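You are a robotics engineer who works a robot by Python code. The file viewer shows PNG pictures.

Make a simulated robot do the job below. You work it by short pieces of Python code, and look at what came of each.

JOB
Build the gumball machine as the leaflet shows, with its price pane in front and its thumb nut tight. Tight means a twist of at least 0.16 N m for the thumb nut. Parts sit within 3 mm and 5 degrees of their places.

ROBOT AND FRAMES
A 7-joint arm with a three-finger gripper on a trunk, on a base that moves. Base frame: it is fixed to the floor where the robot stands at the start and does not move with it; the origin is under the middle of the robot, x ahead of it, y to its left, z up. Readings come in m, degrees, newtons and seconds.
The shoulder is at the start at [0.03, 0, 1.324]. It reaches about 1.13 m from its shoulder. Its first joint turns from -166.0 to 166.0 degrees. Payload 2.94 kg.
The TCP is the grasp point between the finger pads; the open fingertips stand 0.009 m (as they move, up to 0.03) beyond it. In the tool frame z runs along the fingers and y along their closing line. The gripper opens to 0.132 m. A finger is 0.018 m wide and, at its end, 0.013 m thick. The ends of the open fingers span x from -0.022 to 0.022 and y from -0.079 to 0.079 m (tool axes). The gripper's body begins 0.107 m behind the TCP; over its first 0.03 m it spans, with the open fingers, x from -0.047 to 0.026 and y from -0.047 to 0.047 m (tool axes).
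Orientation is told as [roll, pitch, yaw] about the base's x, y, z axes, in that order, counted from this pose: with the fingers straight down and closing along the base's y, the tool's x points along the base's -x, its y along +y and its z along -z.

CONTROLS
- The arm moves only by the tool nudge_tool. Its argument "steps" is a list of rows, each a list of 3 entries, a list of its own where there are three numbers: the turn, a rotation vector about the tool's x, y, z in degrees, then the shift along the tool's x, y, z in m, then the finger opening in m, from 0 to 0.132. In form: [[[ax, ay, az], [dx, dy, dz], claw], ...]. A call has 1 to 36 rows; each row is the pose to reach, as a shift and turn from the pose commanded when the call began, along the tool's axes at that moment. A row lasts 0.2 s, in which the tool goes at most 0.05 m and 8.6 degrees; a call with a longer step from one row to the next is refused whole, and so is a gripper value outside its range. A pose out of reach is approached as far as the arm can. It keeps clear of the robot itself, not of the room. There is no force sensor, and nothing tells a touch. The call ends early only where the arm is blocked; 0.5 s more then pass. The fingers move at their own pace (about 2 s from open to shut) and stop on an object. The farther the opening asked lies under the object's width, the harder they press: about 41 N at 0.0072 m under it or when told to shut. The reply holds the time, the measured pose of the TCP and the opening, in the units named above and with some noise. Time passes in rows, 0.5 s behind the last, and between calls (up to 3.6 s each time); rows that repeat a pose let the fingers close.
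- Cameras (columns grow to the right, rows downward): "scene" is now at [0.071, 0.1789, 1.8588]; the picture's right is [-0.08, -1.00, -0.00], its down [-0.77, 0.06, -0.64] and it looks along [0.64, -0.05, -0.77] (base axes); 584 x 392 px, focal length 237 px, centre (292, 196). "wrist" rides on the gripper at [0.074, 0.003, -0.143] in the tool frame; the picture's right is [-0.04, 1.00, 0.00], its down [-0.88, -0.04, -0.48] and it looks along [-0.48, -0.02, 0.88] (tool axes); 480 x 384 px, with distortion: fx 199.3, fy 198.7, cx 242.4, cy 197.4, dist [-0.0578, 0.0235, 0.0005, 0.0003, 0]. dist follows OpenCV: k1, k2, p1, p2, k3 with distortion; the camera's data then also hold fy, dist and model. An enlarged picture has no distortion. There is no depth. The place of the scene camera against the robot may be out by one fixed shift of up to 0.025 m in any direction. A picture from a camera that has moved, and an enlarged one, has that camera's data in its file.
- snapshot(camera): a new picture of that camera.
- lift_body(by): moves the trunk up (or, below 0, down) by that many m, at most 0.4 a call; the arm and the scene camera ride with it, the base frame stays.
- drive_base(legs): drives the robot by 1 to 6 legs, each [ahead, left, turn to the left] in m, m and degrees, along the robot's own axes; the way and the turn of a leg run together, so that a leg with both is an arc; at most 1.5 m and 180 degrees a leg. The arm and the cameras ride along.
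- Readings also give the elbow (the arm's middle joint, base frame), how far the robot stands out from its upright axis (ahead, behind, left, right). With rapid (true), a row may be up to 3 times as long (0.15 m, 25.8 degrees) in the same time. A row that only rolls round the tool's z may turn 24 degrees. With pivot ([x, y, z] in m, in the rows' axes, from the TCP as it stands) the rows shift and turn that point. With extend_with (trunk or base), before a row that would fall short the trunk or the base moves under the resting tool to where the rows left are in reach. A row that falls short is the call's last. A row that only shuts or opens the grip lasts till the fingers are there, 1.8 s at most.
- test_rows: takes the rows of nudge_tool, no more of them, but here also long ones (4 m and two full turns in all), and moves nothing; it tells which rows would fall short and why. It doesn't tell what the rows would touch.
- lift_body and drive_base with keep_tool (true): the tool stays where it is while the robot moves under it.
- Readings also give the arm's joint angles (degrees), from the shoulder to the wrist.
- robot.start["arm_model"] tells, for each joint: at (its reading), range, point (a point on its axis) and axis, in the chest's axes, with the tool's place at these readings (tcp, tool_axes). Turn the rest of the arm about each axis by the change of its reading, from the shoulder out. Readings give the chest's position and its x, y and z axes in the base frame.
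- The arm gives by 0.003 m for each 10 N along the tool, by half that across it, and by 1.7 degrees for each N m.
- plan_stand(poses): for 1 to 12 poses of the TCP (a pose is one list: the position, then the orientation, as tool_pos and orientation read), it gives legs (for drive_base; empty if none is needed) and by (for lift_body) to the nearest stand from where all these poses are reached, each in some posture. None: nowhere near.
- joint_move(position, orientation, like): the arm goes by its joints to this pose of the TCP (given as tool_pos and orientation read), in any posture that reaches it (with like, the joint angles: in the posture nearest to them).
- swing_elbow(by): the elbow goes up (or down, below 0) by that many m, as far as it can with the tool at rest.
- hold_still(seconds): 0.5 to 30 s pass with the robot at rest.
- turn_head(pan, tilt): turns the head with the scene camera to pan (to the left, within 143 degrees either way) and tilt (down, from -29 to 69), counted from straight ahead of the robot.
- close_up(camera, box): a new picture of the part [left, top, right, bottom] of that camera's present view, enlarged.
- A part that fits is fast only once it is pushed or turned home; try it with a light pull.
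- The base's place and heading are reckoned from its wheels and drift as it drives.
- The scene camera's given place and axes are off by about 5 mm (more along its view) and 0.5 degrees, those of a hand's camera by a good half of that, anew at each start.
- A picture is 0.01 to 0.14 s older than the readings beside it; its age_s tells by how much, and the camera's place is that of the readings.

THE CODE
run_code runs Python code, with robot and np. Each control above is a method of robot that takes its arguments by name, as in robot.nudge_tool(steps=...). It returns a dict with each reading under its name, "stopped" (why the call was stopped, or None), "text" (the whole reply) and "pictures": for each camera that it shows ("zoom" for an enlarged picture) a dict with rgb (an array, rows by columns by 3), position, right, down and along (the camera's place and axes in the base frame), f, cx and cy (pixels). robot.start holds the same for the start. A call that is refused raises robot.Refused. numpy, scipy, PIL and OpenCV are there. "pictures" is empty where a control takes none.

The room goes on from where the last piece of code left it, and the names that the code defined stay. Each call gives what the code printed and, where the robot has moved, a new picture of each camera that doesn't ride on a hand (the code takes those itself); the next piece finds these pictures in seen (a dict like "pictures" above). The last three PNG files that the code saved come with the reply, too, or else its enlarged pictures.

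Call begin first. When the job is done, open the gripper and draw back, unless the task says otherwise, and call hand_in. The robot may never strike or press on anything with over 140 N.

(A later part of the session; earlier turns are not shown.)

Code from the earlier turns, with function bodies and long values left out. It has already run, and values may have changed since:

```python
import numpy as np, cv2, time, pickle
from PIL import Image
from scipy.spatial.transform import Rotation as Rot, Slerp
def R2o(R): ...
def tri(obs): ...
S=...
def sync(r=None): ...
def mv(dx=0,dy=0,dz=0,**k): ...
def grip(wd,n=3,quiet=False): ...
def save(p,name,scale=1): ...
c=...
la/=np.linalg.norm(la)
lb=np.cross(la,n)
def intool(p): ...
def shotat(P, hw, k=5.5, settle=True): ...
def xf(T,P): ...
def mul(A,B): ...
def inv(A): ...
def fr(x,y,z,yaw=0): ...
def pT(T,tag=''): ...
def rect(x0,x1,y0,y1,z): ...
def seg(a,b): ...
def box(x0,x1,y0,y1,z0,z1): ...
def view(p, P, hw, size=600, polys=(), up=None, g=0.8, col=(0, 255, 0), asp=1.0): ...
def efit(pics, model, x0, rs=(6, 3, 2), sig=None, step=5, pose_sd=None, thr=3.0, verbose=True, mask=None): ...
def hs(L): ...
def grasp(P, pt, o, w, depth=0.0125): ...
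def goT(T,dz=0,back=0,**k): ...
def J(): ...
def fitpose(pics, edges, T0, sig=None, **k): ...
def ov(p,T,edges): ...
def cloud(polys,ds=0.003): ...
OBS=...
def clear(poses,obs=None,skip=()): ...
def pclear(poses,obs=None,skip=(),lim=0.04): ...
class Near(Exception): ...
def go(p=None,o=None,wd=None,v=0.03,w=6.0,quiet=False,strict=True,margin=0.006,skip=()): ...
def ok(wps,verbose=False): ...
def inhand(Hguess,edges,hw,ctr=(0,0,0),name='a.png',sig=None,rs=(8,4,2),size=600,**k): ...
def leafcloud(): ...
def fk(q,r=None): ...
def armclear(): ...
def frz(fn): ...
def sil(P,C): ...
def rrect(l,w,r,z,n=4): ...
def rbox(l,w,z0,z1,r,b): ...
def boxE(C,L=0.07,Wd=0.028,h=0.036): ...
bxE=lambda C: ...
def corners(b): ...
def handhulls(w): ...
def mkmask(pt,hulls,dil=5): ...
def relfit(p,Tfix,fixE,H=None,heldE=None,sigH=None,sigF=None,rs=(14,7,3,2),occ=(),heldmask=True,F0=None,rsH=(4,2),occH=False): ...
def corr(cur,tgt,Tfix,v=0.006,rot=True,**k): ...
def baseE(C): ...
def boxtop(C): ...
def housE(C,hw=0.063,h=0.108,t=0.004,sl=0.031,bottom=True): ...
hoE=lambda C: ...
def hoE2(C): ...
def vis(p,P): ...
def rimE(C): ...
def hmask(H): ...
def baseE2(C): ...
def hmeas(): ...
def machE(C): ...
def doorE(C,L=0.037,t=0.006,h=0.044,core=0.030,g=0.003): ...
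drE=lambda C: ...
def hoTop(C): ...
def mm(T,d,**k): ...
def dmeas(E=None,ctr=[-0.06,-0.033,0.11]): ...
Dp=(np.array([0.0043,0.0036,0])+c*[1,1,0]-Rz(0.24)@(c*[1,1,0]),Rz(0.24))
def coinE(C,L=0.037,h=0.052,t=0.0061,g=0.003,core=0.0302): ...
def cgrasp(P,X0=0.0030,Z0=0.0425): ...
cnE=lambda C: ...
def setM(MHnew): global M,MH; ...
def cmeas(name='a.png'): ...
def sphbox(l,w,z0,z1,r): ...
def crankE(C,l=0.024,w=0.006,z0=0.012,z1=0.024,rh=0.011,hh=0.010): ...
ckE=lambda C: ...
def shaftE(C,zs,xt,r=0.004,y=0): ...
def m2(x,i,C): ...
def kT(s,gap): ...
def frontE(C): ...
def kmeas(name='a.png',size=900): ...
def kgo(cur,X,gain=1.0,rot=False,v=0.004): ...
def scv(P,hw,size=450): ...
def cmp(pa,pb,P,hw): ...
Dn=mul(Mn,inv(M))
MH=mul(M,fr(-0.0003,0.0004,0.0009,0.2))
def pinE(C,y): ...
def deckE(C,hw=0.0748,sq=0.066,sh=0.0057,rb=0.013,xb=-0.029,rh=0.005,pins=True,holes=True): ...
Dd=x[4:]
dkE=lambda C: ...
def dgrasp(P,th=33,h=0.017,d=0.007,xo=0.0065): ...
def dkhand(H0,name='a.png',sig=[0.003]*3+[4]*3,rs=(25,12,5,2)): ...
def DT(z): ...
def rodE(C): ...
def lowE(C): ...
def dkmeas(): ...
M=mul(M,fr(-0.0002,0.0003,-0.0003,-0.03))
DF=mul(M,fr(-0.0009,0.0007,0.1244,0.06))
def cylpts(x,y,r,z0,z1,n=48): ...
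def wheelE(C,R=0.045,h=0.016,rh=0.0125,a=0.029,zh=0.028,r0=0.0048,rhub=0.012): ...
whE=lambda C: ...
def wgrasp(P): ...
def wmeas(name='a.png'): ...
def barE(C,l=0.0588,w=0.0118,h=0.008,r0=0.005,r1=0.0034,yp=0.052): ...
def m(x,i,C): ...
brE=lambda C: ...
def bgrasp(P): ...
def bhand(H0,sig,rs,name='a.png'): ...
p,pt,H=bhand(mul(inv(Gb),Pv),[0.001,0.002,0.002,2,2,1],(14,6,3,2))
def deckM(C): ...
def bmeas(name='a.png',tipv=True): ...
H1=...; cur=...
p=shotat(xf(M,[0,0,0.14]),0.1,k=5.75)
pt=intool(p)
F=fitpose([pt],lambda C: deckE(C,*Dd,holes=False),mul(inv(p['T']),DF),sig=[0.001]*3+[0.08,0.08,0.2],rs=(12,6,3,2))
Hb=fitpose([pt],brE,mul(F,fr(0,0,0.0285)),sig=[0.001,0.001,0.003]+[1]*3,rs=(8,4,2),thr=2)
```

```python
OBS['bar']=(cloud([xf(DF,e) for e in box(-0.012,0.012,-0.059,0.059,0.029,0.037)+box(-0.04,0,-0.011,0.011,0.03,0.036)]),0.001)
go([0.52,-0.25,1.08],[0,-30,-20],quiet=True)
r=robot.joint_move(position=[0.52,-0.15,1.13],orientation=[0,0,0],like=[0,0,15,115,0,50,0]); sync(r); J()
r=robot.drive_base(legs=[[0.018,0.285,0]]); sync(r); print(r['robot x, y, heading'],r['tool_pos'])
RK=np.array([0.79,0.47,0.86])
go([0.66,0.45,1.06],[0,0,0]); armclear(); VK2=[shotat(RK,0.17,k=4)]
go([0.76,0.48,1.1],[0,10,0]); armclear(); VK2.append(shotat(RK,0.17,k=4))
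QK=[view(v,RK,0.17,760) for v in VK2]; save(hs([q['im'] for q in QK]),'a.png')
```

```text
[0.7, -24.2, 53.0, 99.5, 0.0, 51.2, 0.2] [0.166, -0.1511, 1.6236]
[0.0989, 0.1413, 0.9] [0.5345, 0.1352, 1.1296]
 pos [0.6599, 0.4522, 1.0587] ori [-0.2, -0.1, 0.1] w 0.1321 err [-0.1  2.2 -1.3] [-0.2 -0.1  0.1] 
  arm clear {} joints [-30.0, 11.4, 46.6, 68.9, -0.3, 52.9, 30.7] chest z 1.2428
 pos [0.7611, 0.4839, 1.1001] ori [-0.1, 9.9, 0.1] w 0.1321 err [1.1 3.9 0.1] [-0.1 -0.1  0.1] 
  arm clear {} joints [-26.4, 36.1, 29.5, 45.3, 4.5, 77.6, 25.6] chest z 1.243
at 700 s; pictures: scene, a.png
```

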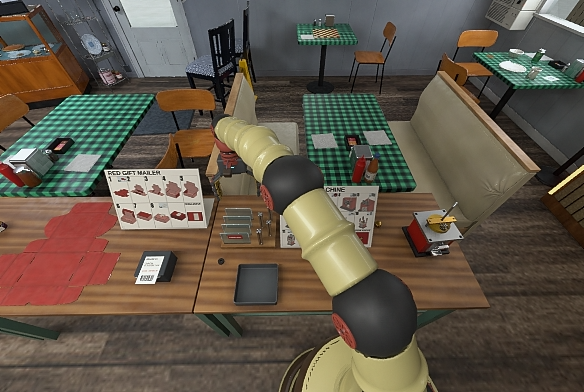

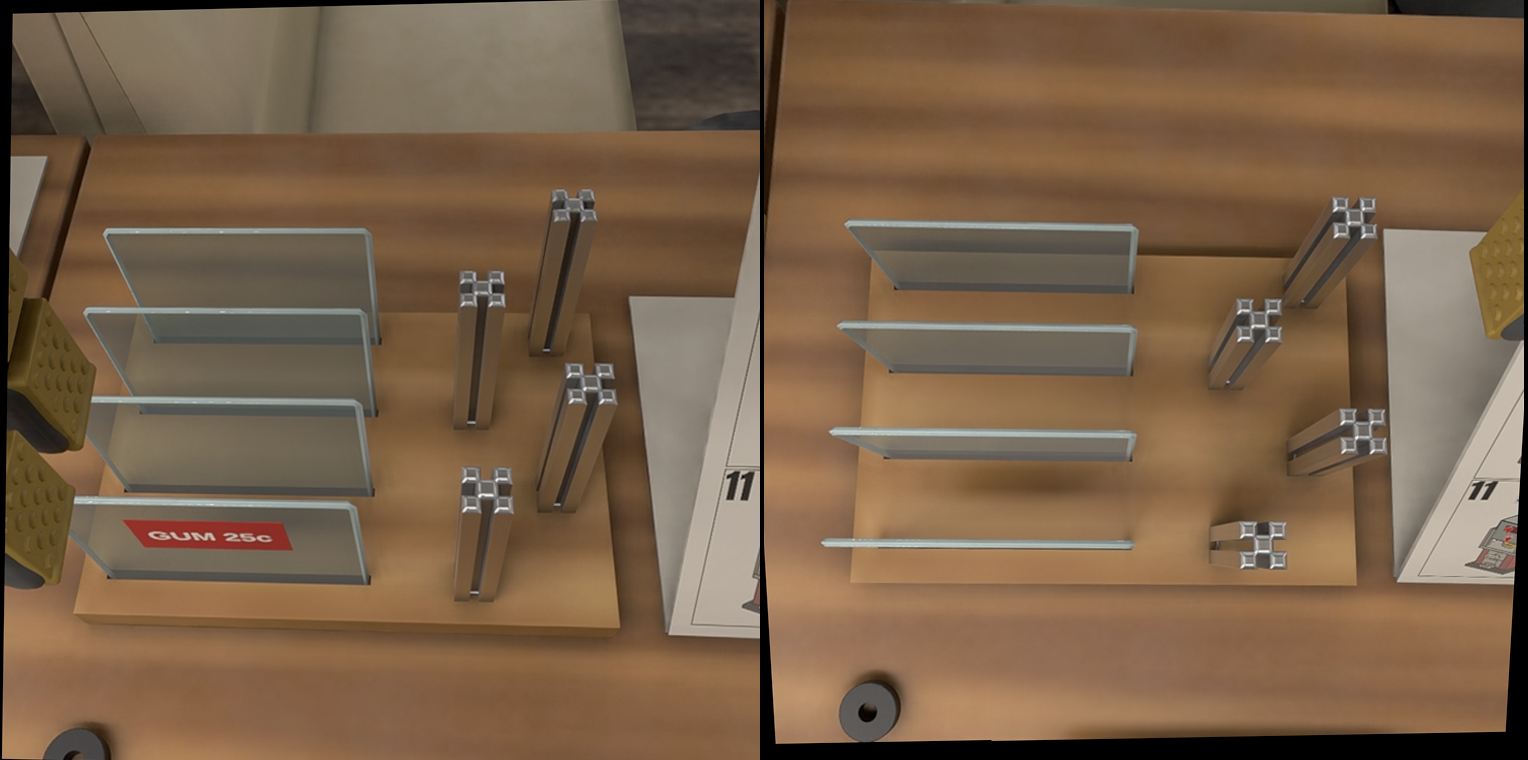

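```python
R_={}
for nme,a,b in [('p1',(487,489),(1263,544)),('p2',(590,384),(1363,431)),('p3',(482,288),(1259,320)),('p4',(573,205),(1354,217)),('p2bFL',(539,511),(1288,474)),('p2bFR',(574,513),(1318,475)),('p2tFR',(615,404),(1385,454)),('p2tFL',(566,404),(1340,453)),('bdFL',(74,613),(851,581)),('bdFR',(620,628),(1357,585)),('bdBR',(591,314),(1345,259)),('g4L',(104,231),(846,222)),('g4R',(371,231),(1138,227)),('g3L',(84,310),(838,324)),('g3R',(366,312),(1137,327)),('g2R',(362,402),(1136,433)),('g1R',(356,504),(1134,545)),('slot4R',(381,345),(1135,294)),('slot4L',(153,342),(893,289)),('washer',(76,757),(868,709))]:
    P,e=tri([(QK[0],*a),(QK[1],b[0]-764,b[1])]); R_[nme]=P; print(nme,P,round(e[0],4))
print('leaf corner',tri([(QK[0],669,634),(QK[1],1396-764,581)]),xf(Dn,xf(Dp,c-0.243*la+0.148*lb)))
```

```text
p1 [0.7154 0.43   0.9075] 0.0005
p2 [0.757  0.3877 0.9073] 0.0007
p3 [0.8032 0.4254 0.9081] 0.0004
p4 [0.8452 0.3832 0.9078] 0.0006
p2bFL [0.7493 0.3963 0.7987] 0.0005
p2bFR [0.7484 0.3799 0.7967] 0.0001
p2tFR [0.7476 0.38   0.9081] 0.0005
p2tFL [0.7488 0.3977 0.9074] 0.0008
bdFL [0.7066 0.6161 0.7985] 0.0005
bdFR [0.6925 0.3661 0.7987] 0.0007
bdBR [0.8632 0.356  0.7972] 0.0002
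g4L [0.8565 0.5938 0.8912] 0.0005
g4R [0.8505 0.471  0.8901] 0.0005
g3L [0.8123 0.5962 0.8913] 0.0004
g3R [0.8069 0.4735 0.8891] 0.0006
g2R [0.7622 0.4757 0.8902] 0.0003
g1R [0.7175 0.4784 0.8924] 0.0
slot4R [0.8469 0.4704 0.7998] 0.0008
slot4L [0.8543 0.5958 0.8002] 0.0003
washer [0.6452 0.6088 0.7903] 0.0001
leaf corner (array([0.6928, 0.3412, 0.7839]), array([0.0003, 0.0003])) [0.6927 0.3414 0.7843]
at 700 s; pictures: none, as the robot has not moved
```

```python
RY=-3.3
PP={k:fr(R_[k][0],R_[k][1],0.7978,RY) for k in('p1','p2','p3','p4')}
del OBS['rack']
for k in PP: OBS[k]=(cloud([xf(PP[k],e) for e in box(-0.009,0.009,-0.009,0.009,0,0.11)]),0.0)
PG={}
for i in range(4):
    PG[i]=mul(fr(0.7210,0.5398,0.79,RY),fr(i*0.0444,0,0)); OBS['g%d'%i]=(cloud([xf(PG[i],e) for e in box(-0.0015,0.0015,-0.062,0.062,0,0.101)]),0.0)
def pgrasp(P): return grasp(P,[0,0,0.092],[0,-20,-90],0.018)
for k in PP:
    G=pgrasp(PP[k]); print(k,end=''); pclear([(G[0]+[0,0,dz],G[1],0.034) for dz in(0,0.02,0.05)],skip=[k])
grip(0.036,quiet=True)
G=pgrasp(PP['p1']); go(G[0]+[0,0,0.12],G[1],quiet=True); goT(G,dz=0.045); armclear()
p=shotat(xf(PP['p1'],[[0,0,0.0],[0,0,0.11]]),0.035,k=5.75)
def postE(C,a=0.009,s=0.002,h=0.11,ch=0.0012,ten=False,topo=True):
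    E=[]; hz=h-ch
    for sx in(-1,1):
        for sy in(-1,1):
            fx=C[0]*sx>a; fy=C[1]*sy>a
            if fx!=fy: E.append(seg([sx*a,sy*a,0.001],[sx*a,sy*a,hz]))
    for sg in(-1,1):
        if C[1]*sg>0.03:
            for t in(-1,1): E+=[seg([t*s,sg*a,0.004],[t*s,sg*a,hz]),seg([t*s,sg*a,0],[t*a,sg*a,0])]
            for t in(-1,1): E.append(seg([t*0.0032,-sg*(a-ch),h],[t*0.0078,-sg*(a-ch),h]))
        if C[0]*sg>0.03:
            for t in(-1,1): E+=[seg([sg*a,t*s,0.004],[sg*a,t*s,hz]),seg([sg*a,t*s,0],[sg*a,t*a,0])]
    return E
save(hs([view(p,xf(PP['p1'],[0,0,0.06]),0.05,800,polys=ov(p,PP['p1'],postE),g=0.7)['im'],view(p,xf(PP['p1'],[0,0,0.11]),0.016,600,g=0.7)['im']]),'a.png')
```

```text
p1  clear {'p2': (np.float64(7.1), 'fing', 1), 'g0': (np.float64(28.4), 'fing', 0), 'g1': (np.float64(23.2), 'fing', 0)}
p2  clear {'leaf': (np.float64(23.9), 'fing', 2), 'p1': (np.float64(13.9), 'fing', 0), 'p3': (np.float64(1.2), 'fing', 0)}
p3  clear {'p2': (np.float64(18.7), 'fing', 0), 'p4': (np.float64(7.2), 'fing', 1), 'g1': (np.float64(35.7), 'fing', 0), 'g2': (np.float64(27.6), 'fing', 0), 'g3': (np.float64(23.1), 'fing', 0)}
p4  clear {'p3': (np.float64(13.7), 'fing', 0)}
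 pos [0.7161, 0.4384, 0.9485] ori [-0.1, -20.2, -93.4] w 0.0365 err [ 0.4  2.8 -1.6] [-0.2  0.1 -0.1] 
  arm clear {} joints [-32.8, 35.3, 40.6, 53.0, -17.8, 64.3, 136.4] chest z 1.2348
at 709 s; pictures: scene, a.png
```

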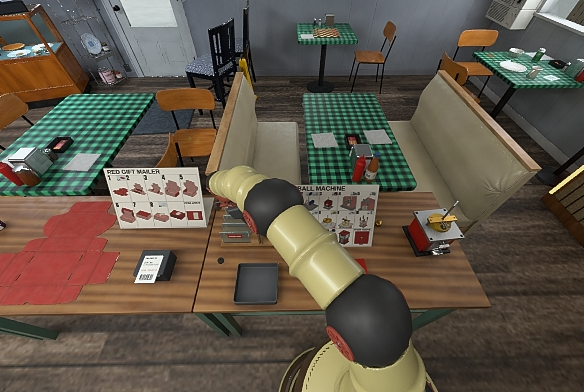

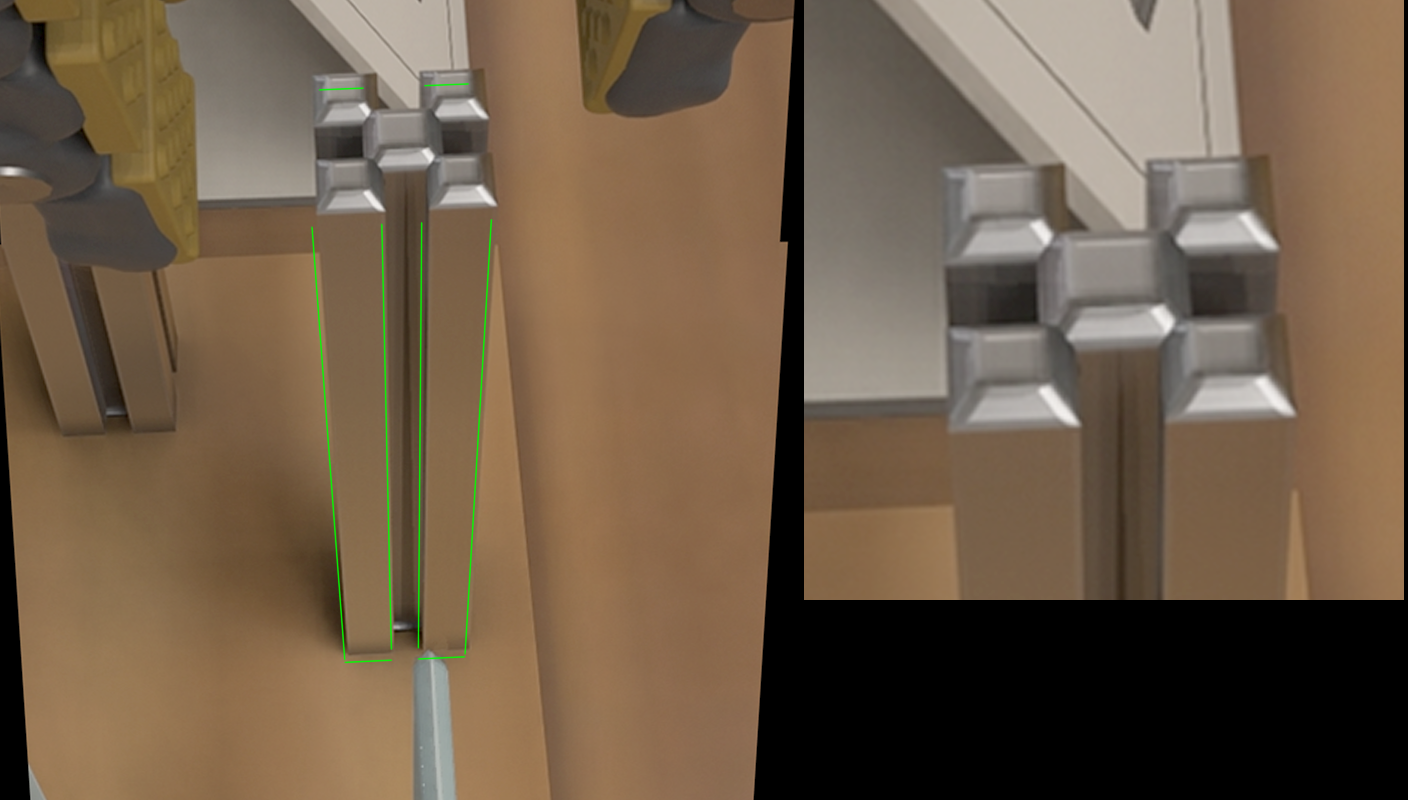

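```python
def postE(C,a=0.009,s=0.0023,h=0.11,ch=0.0015,ten=False):
    E=[]; hz=h-ch
    for sx in(-1,1):
        for sy in(-1,1):
            fx=C[0]*sx>a; fy=C[1]*sy>a
            if fx!=fy: E.append(seg([sx*a,sy*a,0.001],[sx*a,sy*a,hz]))
    ax=0 if abs(C[0])>abs(C[1]) else 1; sg=np.sign(C[ax]); pt_=lambda u,v,z: [v,u,z] if ax==0 else [u,v,z]
    for t in(-1,1):
        E+=[seg(pt_(t*s,sg*a,0.004),pt_(t*s,sg*a,hz)),seg(pt_(t*s,sg*a,0),pt_(t*a,sg*a,0)),seg(pt_(t*s,sg*a,hz),pt_(t*a,sg*a,hz))]
        E.append(np.array([pt_(t*s,-sg*a,hz),pt_(t*a,-sg*a,hz)]))
    return E
def m(x,i,C):
    T=fr(*x[:4]); return [xf(T,e) for e in postE(frz(lambda: xf(inv(T),C)),*x[4:])]
x=efit([p,VK2[0]],m,np.r_[PP['p1'][0],RY,0.009,0.0023,0.11],rs=(10,5,3,2),pose_sd=0.0005,sig=[.002]*3+[2,.0003,.0003,.002],thr=1.5); print(x*1000,efit.sd*1000)
im=view(efit.cams[0],xf(PP['p1'],[0,0,0.06]),0.05,700,polys=m(x,0,efit.cams[0]['position']),g=0.7)['im']
poE=lambda C: postE(C,0.009,x_s,0.11); x_s=float(x[5]); hp=float(x[6]); poE=lambda C: postE(C,0.009,x_s,hp)
P1=fitpose([p],poE,fr(*x[:4]),sig=[0.002,0.002,0.001,0.2,0.2,1],rs=(8,4,2),thr=1.5); Pv=vis(p,P1); pT(Pv)
Pv=fr(*Pv[0],x[3]); G=pgrasp(Pv); del OBS['p1']
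goT(G,v=0.008,margin=0.003); grip(0.008,4); mv(dz=0.018,v=0.003,margin=0.002); mv(dz=0.03,v=0.01,margin=0.002)
H0=mul(inv(G),Pv); p=shotat(xf(mul((S.p,S.R),H0),[[0,0,-0.012],[0,0,0.11]]),0.03,k=5.75); pt=intool(p)
H=fitpose([pt],poE,H0,sig=[0.001,0.002,0.002,1,1,1],rs=(14,6,3,2),thr=1.5,mask=mkmask(pt,handhulls(0.018),2))
save(hs([im,view(pt,xf(H,[0,0,0.05]),0.05,700,polys=ov(pt,H,poE),g=0.7)['im']]),'a.png')
```

```text
fit: inliers ['265/276', '53/79'] med [0.18, 0.29]
  cam shifts mm [[0.07, 0.25, -0.16], [-0.04, -0.26, 0.03]]
[  714.9285   430.2488   799.8805 -3423.2412     9.0058     2.1918   110.0127] [  0.4303   0.5054   1.1939 625.4205   0.0519   0.0395   0.5897]
  fit: inliers ['267/276'] med [0.18]
  delta mm [-0.03 -0.3   0.27] deg [-0.04  0.    0.18] sd [0.11 0.26 0.48 0.11 0.05 0.6 ]
 [714.19 427.68 801.02] [ 0.14 -0.12 -3.2 ]
 pos [0.7158, 0.4356, 0.9078] ori [-0.1, -20.2, -93.4] w 0.0365 err [ 1.3  2.4 -0.5] [-0.2  0.1 -0. ] 
 pos [0.7158, 0.4358, 0.9076] ori [-0.2, -20.2, -93.3] w 0.0178 err [ 1.3  2.6 -0.7] [-0.2  0.2  0.1] 
 pos [0.715, 0.4343, 0.926] ori [-0.2, -20.2, -93.4] w 0.0178 err [ 0.5  1.1 -0.3] [-0.2  0.2 -0. ] 
 pos [0.716, 0.4355, 0.9572] ori [-0.1, -20.2, -93.3] w 0.0178 err [1.5 2.3 0.9] [-0.2  0.1  0.1] 
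  fit: inliers ['290/360'] med [0.18]
  delta mm [-0.09  0.35  0.2 ] deg [0.17 0.18 0.22] sd [0.11 0.27 0.48 0.18 0.05 0.64]
at 717 s; pictures: scene, a.png
```

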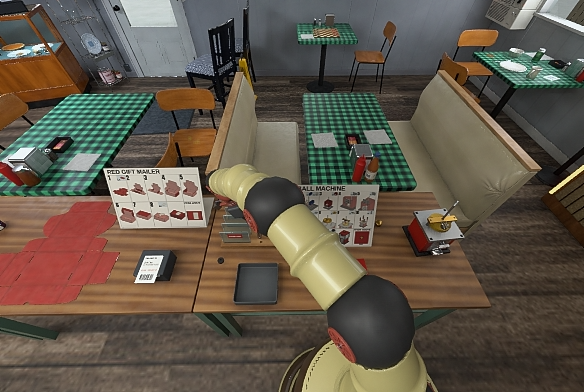

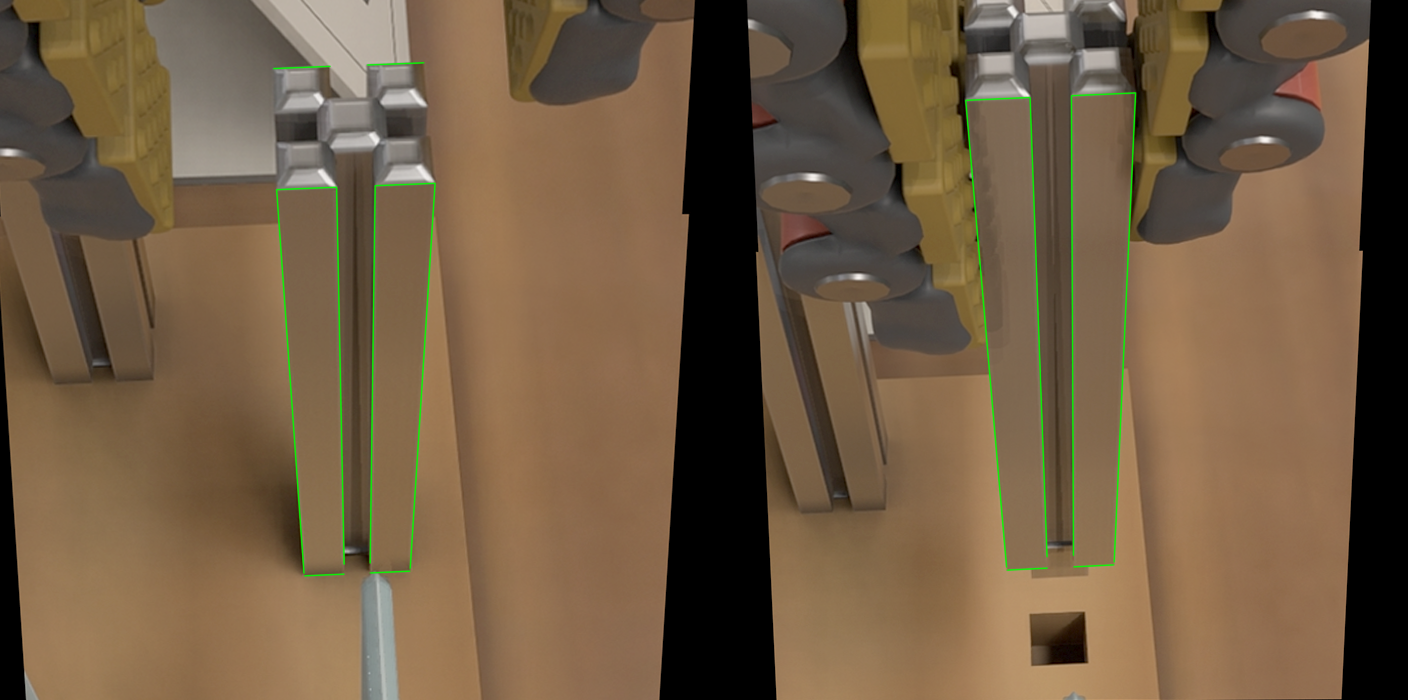

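```python
HELD=(H,[-0.009,0.009,-0.009,0.009,-0.013,0.11])
def setDF(N):
    global M,DF,MH
    e=Rot.from_matrix(N[1]).as_euler('xyz',degrees=True); N=fr(*N[0],e[2]); Dn=mul(N,inv(DF))
    for k in OBS:
        if k in('rod','housing','chute','front','deck','wheel','bar') or k.startswith('m_'): OBS[k]=(xf(Dn,OBS[k][0]),OBS[k][1])
    M=mul(Dn,M); MH=mul(Dn,MH); DF=N; pT(DF,'DF')
def carry(G,zs):
    go([S.p[0]-0.03,S.p[1],zs],quiet=True); go([0.62,0.1,zs],quiet=True,v=0.04); go([G[0][0],G[0][1],zs],G[1],quiet=True,v=0.04)
SK=(0.066,-0.066)
G=mul(mul(DF,fr(*SK,0.05)),inv(H)); print(G[0])
mv(dz=0.1,quiet=True); carry(G,1.23); goT(G); armclear()
dkS=lambda C: deckE(C,*Dd,holes=False,pins=False)
MOCC=[cylpts(0,0,0.045,0,0.017),corners([-0.012,0.012,-0.059,0.059,0,0.043]),cylpts(0,0,0.005,0,0.154)]
def pmeas(rs=(12,6,3,2),sigF=[0.001]*3+[0.08,0.08,0.2],name='a.png',show=True):
    p=shotat(np.vstack([xf(DF,corners([-0.06,0.06,-0.06,0.06,0,0])),xf(mul((S.p,S.R),H),[[0,0,0.11]])]),0.025,k=5.75); pt=intool(p); F0=mul(inv(p['T']),DF)
    H1=fitpose([pt],poE,H,sig=[0.0007,0.001,0.001,0.5,0.5,0.4],rs=(6,3,2),thr=1.5,mask=mkmask(pt,handhulls(0.018),2))
    F=fitpose([pt],dkS,F0,sig=sigF,rs=rs,mask=mkmask(pt,handhulls(0.018)+[xf(H1,corners(HELD[1]))]+[xf(F0,o) for o in MOCC],3))
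    cur=mul(inv(F),H1); pT(cur,'post on deck'); print('   tenon tip off mm',np.round((xf(cur,[0,0,-0.011])-[*SK,0])*1000,2))
    if show: save(hs([view(pt,xf(F,[0,0,0.03]),0.13,600,polys=ov(pt,F,dkS)+ov(pt,H1,poE))['im'],view(pt,xf(F,[*SK,0.008]),0.018,600,polys=[xf(H1,rect(-0.005,0.005,-0.005,0.005,-0.011))],g=0.7)['im']]),name)
    return p,pt,F,H1,cur
p,pt,F,H1,cur=pmeas(rs=(30,15,6,3,2),sigF=[0.005]*3+[0.08,0.08,1]); pT(mul(p['T'],F)); pT(DF)
```

```text
[ 0.7486 -0.3989  1.0775]
 pos [0.7471, -0.3961, 1.0793] ori [0.4, -20.2, -87.9] w 0.0178 err [-1.5  2.8  1.8] [-0.  -0.2 -0.1] 
  arm clear {} joints [36.4, 36.9, 28.0, 49.4, -19.3, 53.8, 61.9] chest z 1.2311
  fit: inliers ['291/360'] med [0.18]
  delta mm [ 0.05  0.02 -0.04] deg [-0.01 -0.04  0.  ] sd [0.07 0.24 0.42 0.16 0.05 0.36]
  fit: inliers ['367/976'] med [0.2]
  delta mm [ 2.63  0.37 -0.45] deg [ 0.01  0.02 -0.02] sd [0.04 0.1  0.13 0.07 0.07 0.04]
post on deck [ 63.11 -63.82  52.06] [-0.12 -0.27 -0.02]
   tenon tip off mm [-2.84  2.15 41.06]
 [ 682.79 -340.88  920.03] [0.01 0.02 2.52]
 [ 680.17 -341.37  920.48] [0.   0.   2.54]
at 730 s; pictures: scene, a.png
```

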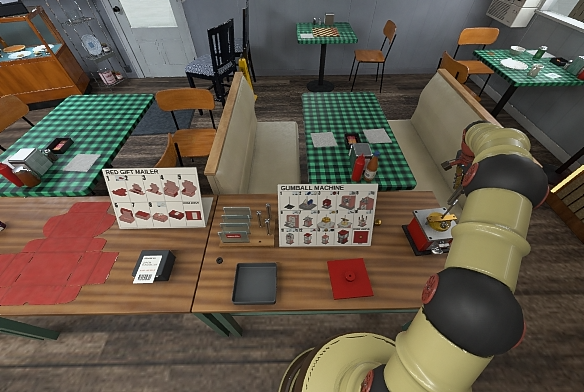

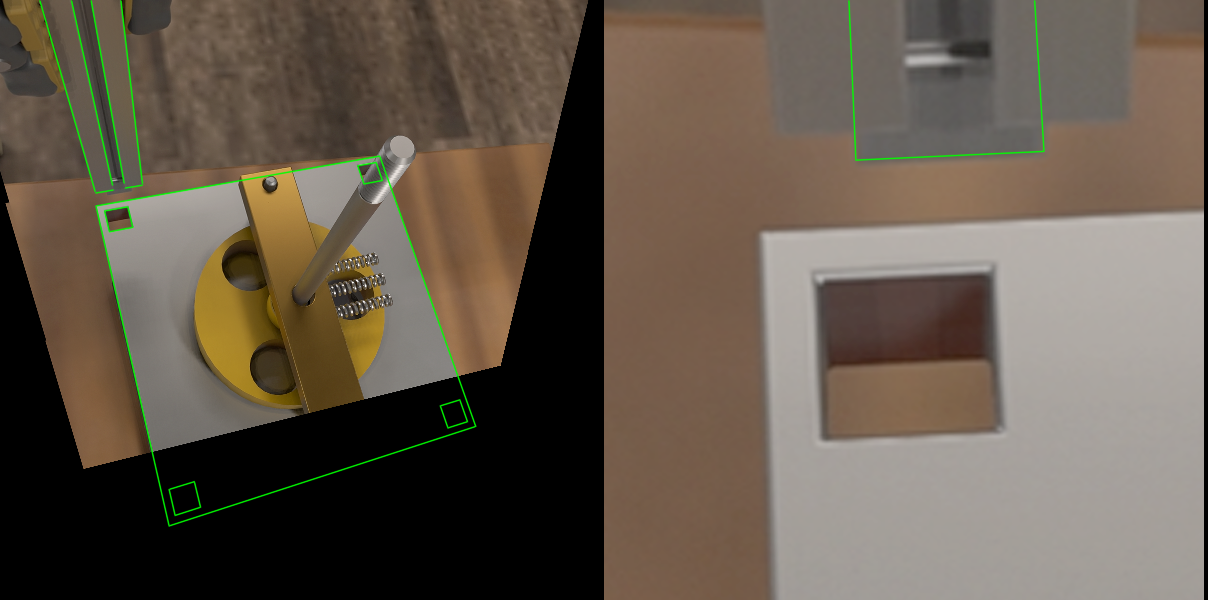

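```python
setDF(fr(0.6826,-0.3410,0.9203,2.53))
def tipoff(cur): return (xf(cur,[0,0,-0.011])-[*SK,0])*1000
def pservo(cur,zt,gain=1.0,v=0.004):
    o=tipoff(cur); mm(DF,[-o[0]*gain,-o[1]*gain,zt-o[2]],v=v,quiet=True)
pservo(cur,10,v=0.008); p,pt,F,H1,cur=pmeas(show=False)
pservo(cur,4,0.8); p,pt,F,H1,cur=pmeas()
```

```text
DF [ 682.6 -341.   920.3] [0.   0.   2.53]
  fit: inliers ['288/360'] med [0.17]
  delta mm [ 0.06  0.05 -0.03] deg [ 0.01 -0.05  0.01] sd [0.07 0.24 0.42 0.16 0.05 0.36]
  fit: inliers ['412/1101'] med [0.19]
  delta mm [-0.13  0.21 -0.53] deg [ 0.05 -0.02  0.01] sd [0.03 0.1  0.11 0.07 0.07 0.04]
post on deck [ 66.35 -65.82  20.78] [-0.05 -0.28 -0.11]
   tenon tip off mm [0.41 0.17 9.78]
  fit: inliers ['294/360'] med [0.19]
  delta mm [ 0.06  0.04 -0.07] deg [ 0.02 -0.05 -0.01] sd [0.07 0.24 0.43 0.15 0.05 0.36]
  fit: inliers ['422/1129'] med [0.2]
  delta mm [ 0.92 -0.38  0.13] deg [0.03 0.   0.03] sd [0.03 0.1  0.11 0.07 0.07 0.04]
post on deck [ 66.48 -66.33  15.  ] [-0.07 -0.23 -0.13]
   tenon tip off mm [ 0.52 -0.35  4.  ]
at 733 s; pictures: scene, a.png
```

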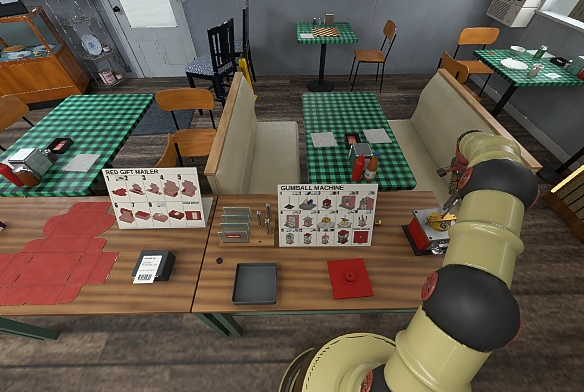

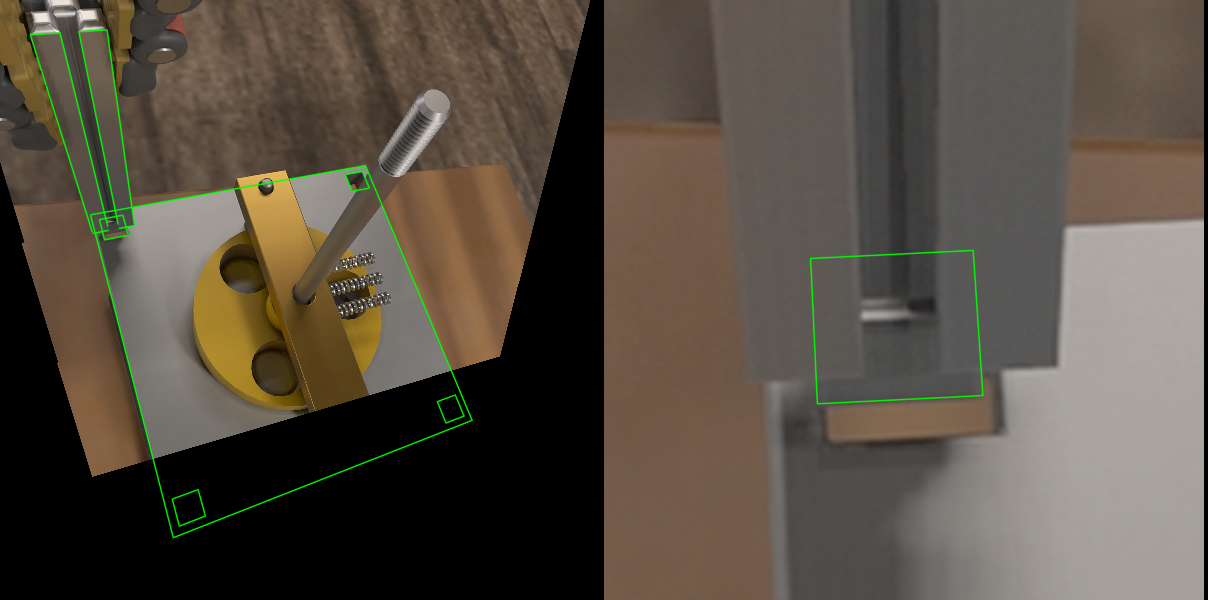

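```python
pservo(cur,2.5,0.9,v=0.002); p,pt,F,H1,cur=pmeas(show=False)
o=tipoff(cur)
if np.linalg.norm(o[:2])<0.9:
    pservo(cur,-3,0.5,v=0.0015); p,pt,F,H1,cur=pmeas()
    if tipoff(cur)[2]<-2:
        pservo(cur,-11,0.3,v=0.0015); p,pt,F,H1,cur=pmeas()
else: p,pt,F,H1,cur=pmeas()
```

```text
fit: inliers ['287/360'] med [0.18]
  delta mm [ 0.08  0.07 -0.08] deg [ 0.05 -0.05 -0.  ] sd [0.07 0.24 0.42 0.15 0.05 0.36]
  fit: inliers ['417/1131'] med [0.2]
  delta mm [0.36 1.2  0.28] deg [0.06 0.   0.06] sd [0.03 0.1  0.11 0.07 0.07 0.04]
post on deck [ 66.37 -65.64  13.38] [-0.05 -0.24 -0.14]
   tenon tip off mm [0.42 0.35 2.38]
  fit: inliers ['288/360'] med [0.18]
  delta mm [ 0.07  0.05 -0.09] deg [ 0.05 -0.05  0.01] sd [0.07 0.24 0.43 0.15 0.05 0.36]
  fit: inliers ['427/1156'] med [0.19]
  delta mm [0.18 0.38 0.2 ] deg [0.04 0.   0.13] sd [0.03 0.1  0.11 0.07 0.07 0.04]
post on deck [ 66.15 -66.12   8.49] [-0.09 -0.08 -0.14]
   tenon tip off mm [ 0.17 -0.14 -2.51]
  fit: inliers ['289/360'] med [0.18]
  delta mm [ 0.03  0.11 -0.02] deg [ 0.04 -0.01 -0.03] sd [0.07 0.24 0.41 0.16 0.05 0.36]
  fit: inliers ['439/1197'] med [0.19]
  delta mm [ 0.66 -0.33 -0.73] deg [ 0.02 -0.01  0.17] sd [0.03 0.1  0.1  0.06 0.07 0.04]
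post on deck [ 66.14 -66.4    0.23] [-0.07 -0.02 -0.22]
   tenon tip off mm [  0.14  -0.42 -10.77]
at 739 s; pictures: scene, a.png
```

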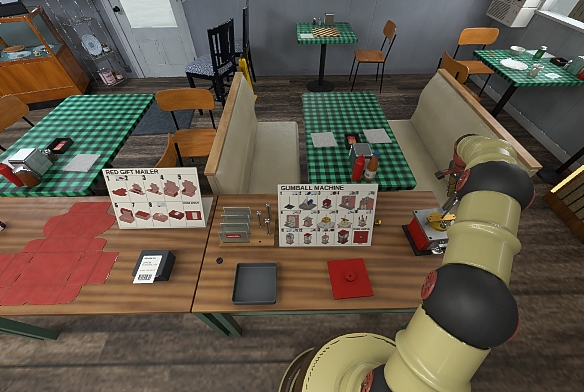

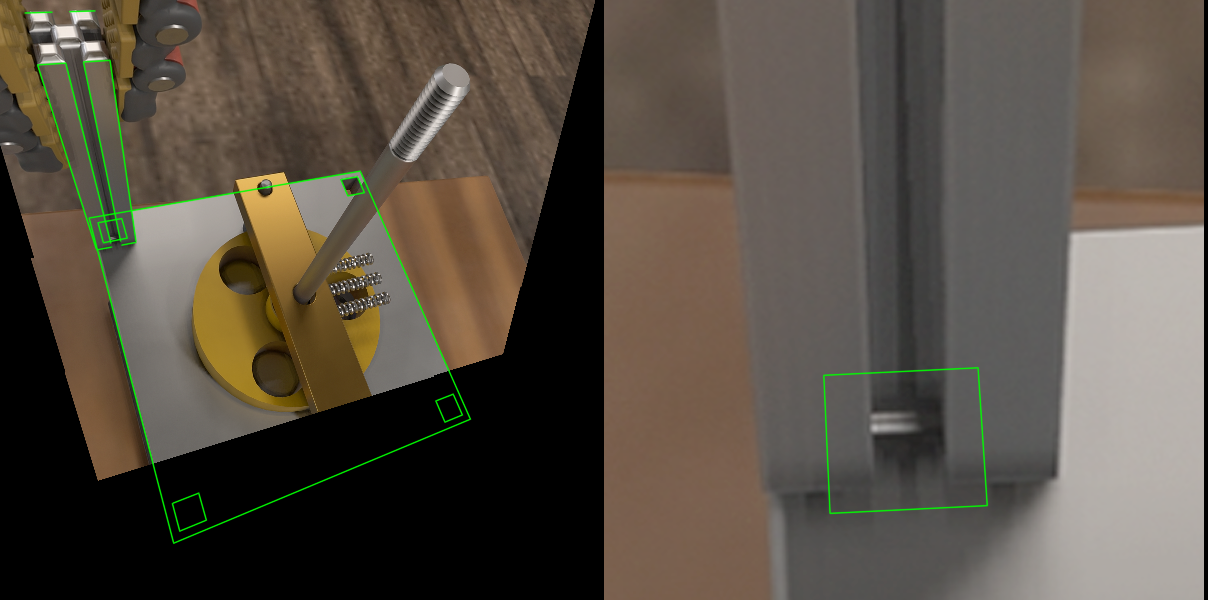

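```python
mm(DF,[0,0,-3],v=0.001); p,pt,F,H1,cur=pmeas(show=False); A=pt; FA_=F
mm(DF,[0,0,5.0],v=0.001); p,pt,F,H1,cur=pmeas(show=False); pT(mul(p['T'],F),'deck in world')
print(cmp(A,pt,xf(F,[0,-0.052,0.04]),0.012),cmp(A,pt,xf(F,[-0.066,-0.066,0.0]),0.012),cmp(A,pt,xf(F,[0.066,-0.066,0.1]),0.012))
save(hs([view(q,xf(FA_,[*SK,0.008]),0.018,500,g=0.7)['im'] for q in(A,pt)]),'a.png')
```

```text
pos [0.7519, -0.3986, 1.0265] ori [0.4, -20.2, -87.8] w 0.0178 err [1.5 2.3 4.2] [-0.  -0.2  0. ] 
  fit: inliers ['289/360'] med [0.19]
  delta mm [-0.01 -0.03 -0.19] deg [ 0.05 -0.01 -0.02] sd [0.07 0.25 0.42 0.16 0.05 0.36]
  fit: inliers ['429/1200'] med [0.19]
  delta mm [ 0.78  0.2  -0.77] deg [ 0.07 -0.02  0.21] sd [0.03 0.1  0.1  0.06 0.07 0.04]
post on deck [ 66.05 -66.7   -0.21] [-0.02 -0.17 -0.22]
   tenon tip off mm [  0.08  -0.71 -11.21]
 pos [0.7499, -0.3976, 1.0272] ori [0.5, -20.2, -87.9] w 0.0178 err [-0.5  3.3 -0.1] [-0.  -0.3 -0. ] 
  fit: inliers ['288/360'] med [0.19]
  delta mm [ 0.05  0.05 -0.1 ] deg [ 0.06 -0.02 -0.02] sd [0.07 0.24 0.42 0.15 0.05 0.36]
  fit: inliers ['422/1192'] med [0.2]
  delta mm [ 0.24  0.67 -0.08] deg [ 0.07 -0.01  0.21] sd [0.03 0.1  0.1  0.07 0.07 0.04]
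post on deck [ 65.53 -66.06   0.58] [-0.   -0.27 -0.24]
   tenon tip off mm [ -0.42  -0.06 -10.42]
deck in world [ 682.81 -340.32  920.22] [ 0.07 -0.01  2.74]
[-0.8133 -0.0309] [-0.8912 -0.1057] [-0.0081 -0.0066]
at 743 s; pictures: scene, a.png
```

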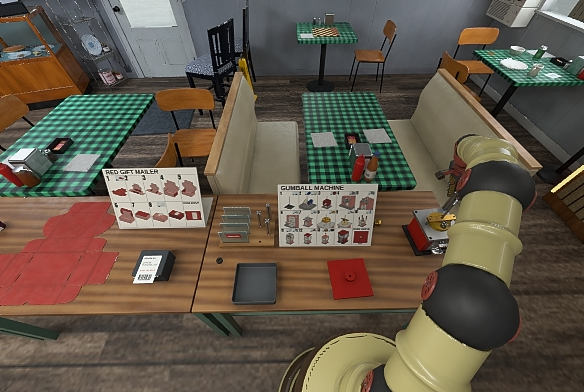

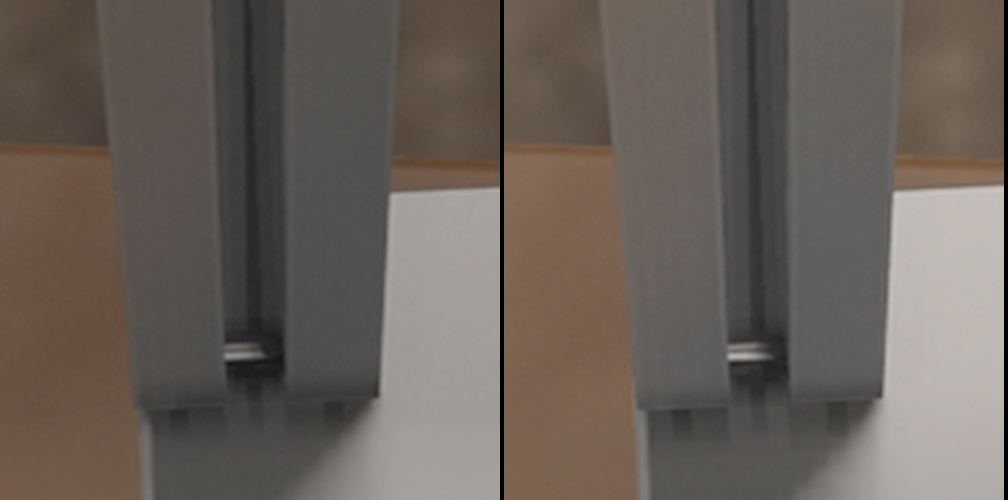

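```python
import os
print(os.listdir('.'))
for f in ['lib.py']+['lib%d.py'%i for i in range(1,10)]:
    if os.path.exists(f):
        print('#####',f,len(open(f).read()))
print(S.p,R2o(S.R),S.w)
print({k:v for k,v in S.r.items() if k not in('pictures','text')})
```

```text
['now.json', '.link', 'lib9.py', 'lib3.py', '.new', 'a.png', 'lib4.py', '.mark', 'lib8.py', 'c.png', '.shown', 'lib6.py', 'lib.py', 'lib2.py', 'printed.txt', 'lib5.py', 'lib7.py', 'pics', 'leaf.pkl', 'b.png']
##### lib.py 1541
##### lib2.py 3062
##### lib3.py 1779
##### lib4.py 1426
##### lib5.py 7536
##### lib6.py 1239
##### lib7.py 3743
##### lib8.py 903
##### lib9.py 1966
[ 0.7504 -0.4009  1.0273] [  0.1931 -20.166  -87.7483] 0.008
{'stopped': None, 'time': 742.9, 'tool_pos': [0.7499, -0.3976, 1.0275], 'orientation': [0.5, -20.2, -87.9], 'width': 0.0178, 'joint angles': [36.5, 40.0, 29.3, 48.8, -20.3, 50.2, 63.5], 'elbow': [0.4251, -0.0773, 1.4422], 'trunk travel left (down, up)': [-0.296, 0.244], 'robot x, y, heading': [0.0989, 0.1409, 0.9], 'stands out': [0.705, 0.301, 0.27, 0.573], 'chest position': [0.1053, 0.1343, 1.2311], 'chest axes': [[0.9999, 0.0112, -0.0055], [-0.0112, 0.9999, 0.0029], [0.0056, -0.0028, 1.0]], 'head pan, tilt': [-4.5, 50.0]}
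at 743 s; pictures: none, as the robot has not moved
```

```python
mm(DF,[0,0,-2.6],v=0.002)
p,pt,F,H1,cur=pmeas(); print(tipoff(cur))
a=np.array(Image.open('a.png'))
grip(0.034,5)
H_=H
HELD_old=HELD
p2_=shotat(xf(DF,[[0.066,-0.066,0],[0.066,-0.066,0.11]]),0.04,k=5.0)
save(hs([a,view(p2_,xf(DF,[0.066,-0.066,0.05]),0.08,600)['im']]),'a.png')
```

```text
pos [0.7503, -0.3979, 1.0268] ori [0.3, -20.3, -87.8] w 0.0178 err [-0.1  3.   2.1] [-0.1 -0.1 -0. ] 
  fit: inliers ['289/360'] med [0.18]
  delta mm [ 0.02  0.12 -0.12] deg [ 0.1  -0.02 -0.02] sd [0.07 0.25 0.43 0.15 0.05 0.36]
  fit: inliers ['421/1195'] med [0.2]
  delta mm [-0.18 -0.01 -0.36] deg [0.04 0.   0.15] sd [0.03 0.1  0.1  0.07 0.07 0.04]
post on deck [ 65.71 -66.19   0.05] [-0.06 -0.1  -0.24]
   tenon tip off mm [ -0.28  -0.2  -10.95]
[ -0.2755  -0.2037 -10.9547]
 pos [0.7501, -0.3979, 1.0262] ori [0.2, -20.3, -87.8] w 0.034 err [-0.3  3.   1.5] [-0.1 -0.  -0. ]
at 747 s; pictures: scene, a.png
```

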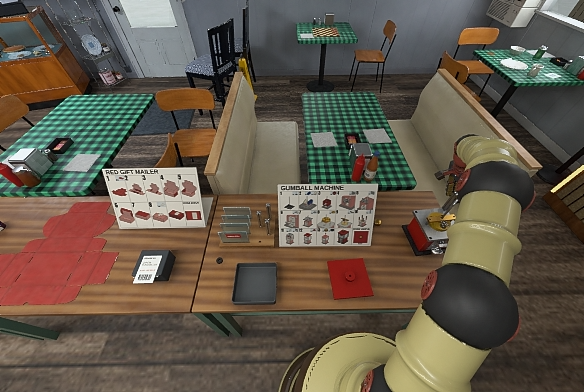

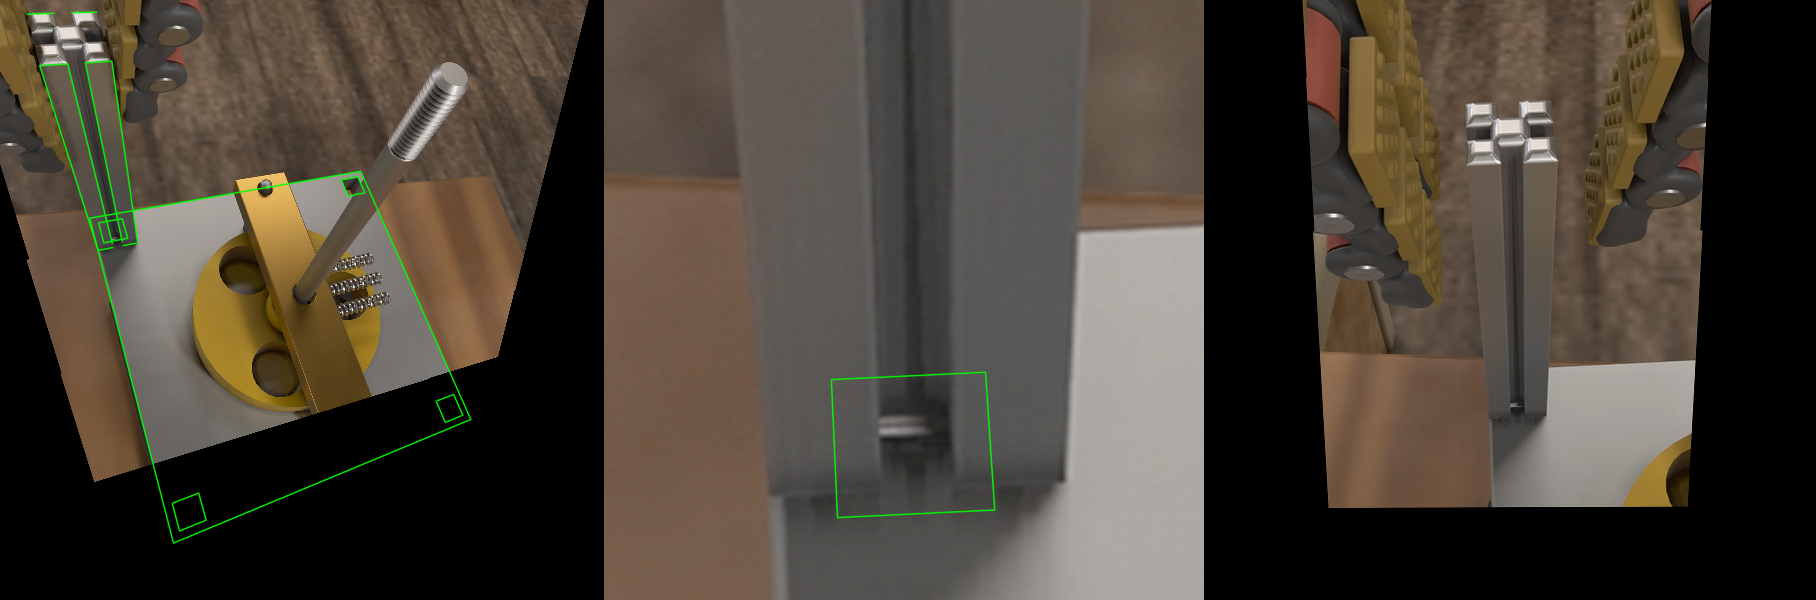

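```python
HELD=None
def addpost(name,sk):
    OBS[name]=(xf(DF,cloud(box(sk[0]-0.009,sk[0]+0.009,sk[1]-0.009,sk[1]+0.009,0,0.11))),0.0)
addpost('m_p1',(0.066,-0.066))
mv(dz=0.05,v=0.012,margin=0.002)
mv(dz=0.1,v=0.03)
def back(G,zs=1.2):
    go([S.p[0]-0.03,S.p[1],zs],quiet=True); go([0.62,0.1,zs],quiet=True,v=0.04); go([G[0][0],G[0][1],zs],G[1],quiet=True,v=0.04)
k='p3'
G=pgrasp(PP[k])
back(G,1.2)
grip(0.036)
goT(G,dz=0.045)
armclear()
p=shotat(xf(PP[k],[[0,0,0],[0,0,0.11]]),0.035,k=5.75)
P1=fitpose([p],poE,PP[k],sig=[0.003,0.003,0.003,0.5,0.5,3],rs=(14,8,4,2),thr=1.5)
Pv=vis(p,P1); pT(Pv)
save(view(p,xf(P1,[0,0,0.06]),0.07,800,polys=ov(p,P1,poE))['im'],'a.png')
```

```text
pos [0.7494, -0.3975, 1.0755] ori [0.2, -20.3, -87.8] w 0.034 err [-1.   3.4  0.8] [-0.1 -0.  -0. ] 
 pos [0.7505, -0.3982, 1.176] ori [0.2, -20.2, -87.8] w 0.034 err [0.1 2.7 1.3] [-0. -0. -0.] 
 pos [0.8034, 0.4347, 1.2005] ori [-0.2, -20.1, -93.2] w 0.0364 err [-0.1  3.8  0.5] [-0.1  0.2  0. ] 
 pos [0.8048, 0.4335, 0.9498] ori [-0.2, -20.2, -93.2] w 0.0364 err [ 1.3  2.6 -0.3] [-0.2  0.2  0. ] 
  arm clear {} joints [-29.0, 50.1, 26.5, 43.8, -17.7, 71.4, 130.3] chest z 1.2257
  fit: inliers ['222/262'] med [0.18]
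  delta mm [ 0.2  -1.1  -1.03] deg [-0.07 -0.07  0.45] sd [0.23 0.67 0.7  0.43 0.06 1.41]
 [802.38 422.06 797.01] [ 0.04 -0.16 -2.91]
at 762 s; pictures: scene, a.png
```

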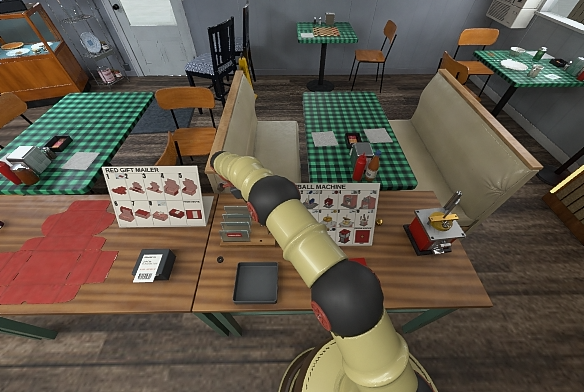

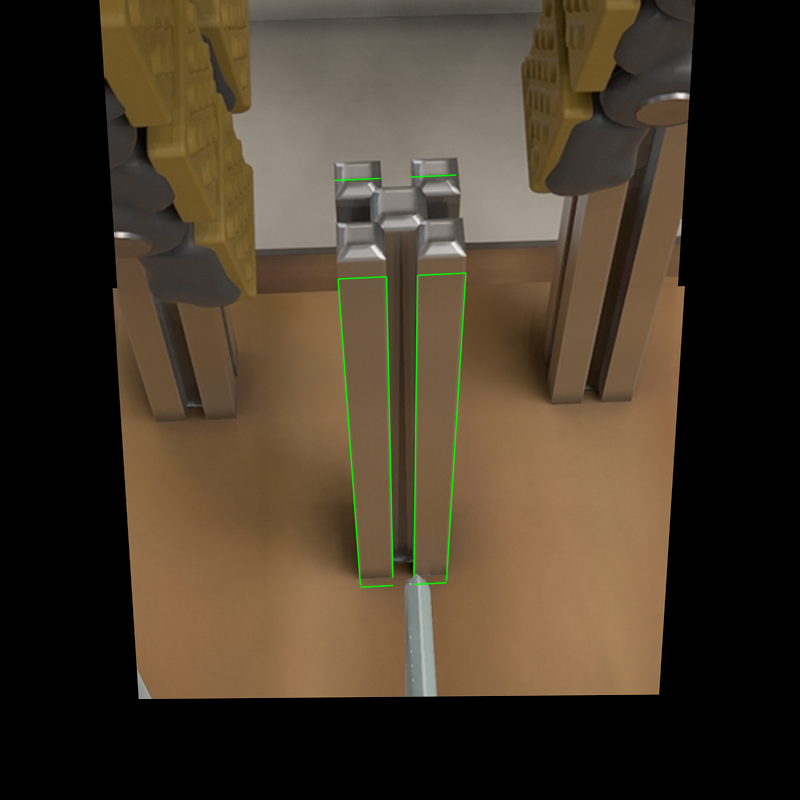

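```python
for kk in ('p2','p3','p4'): PP[kk]=(PP[kk][0]+[0,0.001,0.0025],PP[kk][1])
P1=fitpose([p],poE,PP[k],sig=[0.003,0.003,0.003,0.5,0.5,3],rs=(14,8,4,2),thr=1.5)
pT(P1);Pv=vis(p,P1); pT(Pv)
save(view(p,xf(P1,[0,0,0.06]),0.06,800,polys=ov(p,P1,poE))['im'],'a.png')
G=pgrasp(Pv); pclear([(G[0],G[1],0.036)],skip=(k,))
```

```text
fit: inliers ['265/276'] med [0.19]
  delta mm [ 0.21 -2.25  0.36] deg [-0.15 -0.05  0.28] sd [0.13 0.3  0.62 0.15 0.05 0.72]
 [803.28 424.09 800.66] [-0.15 -0.05 -3.02]
 [802.32 421.9  800.91] [-0.04 -0.14 -3.08]
  clear {'p2': (np.float64(14.8), 'fing', 0), 'p4': (np.float64(5.2), 'fing', 0), 'g1': (np.float64(39.8), 'fing', 0), 'g2': (np.float64(31.1), 'fing', 0), 'g3': (np.float64(27.1), 'fing', 0)}
at 762 s; pictures: a.png
```

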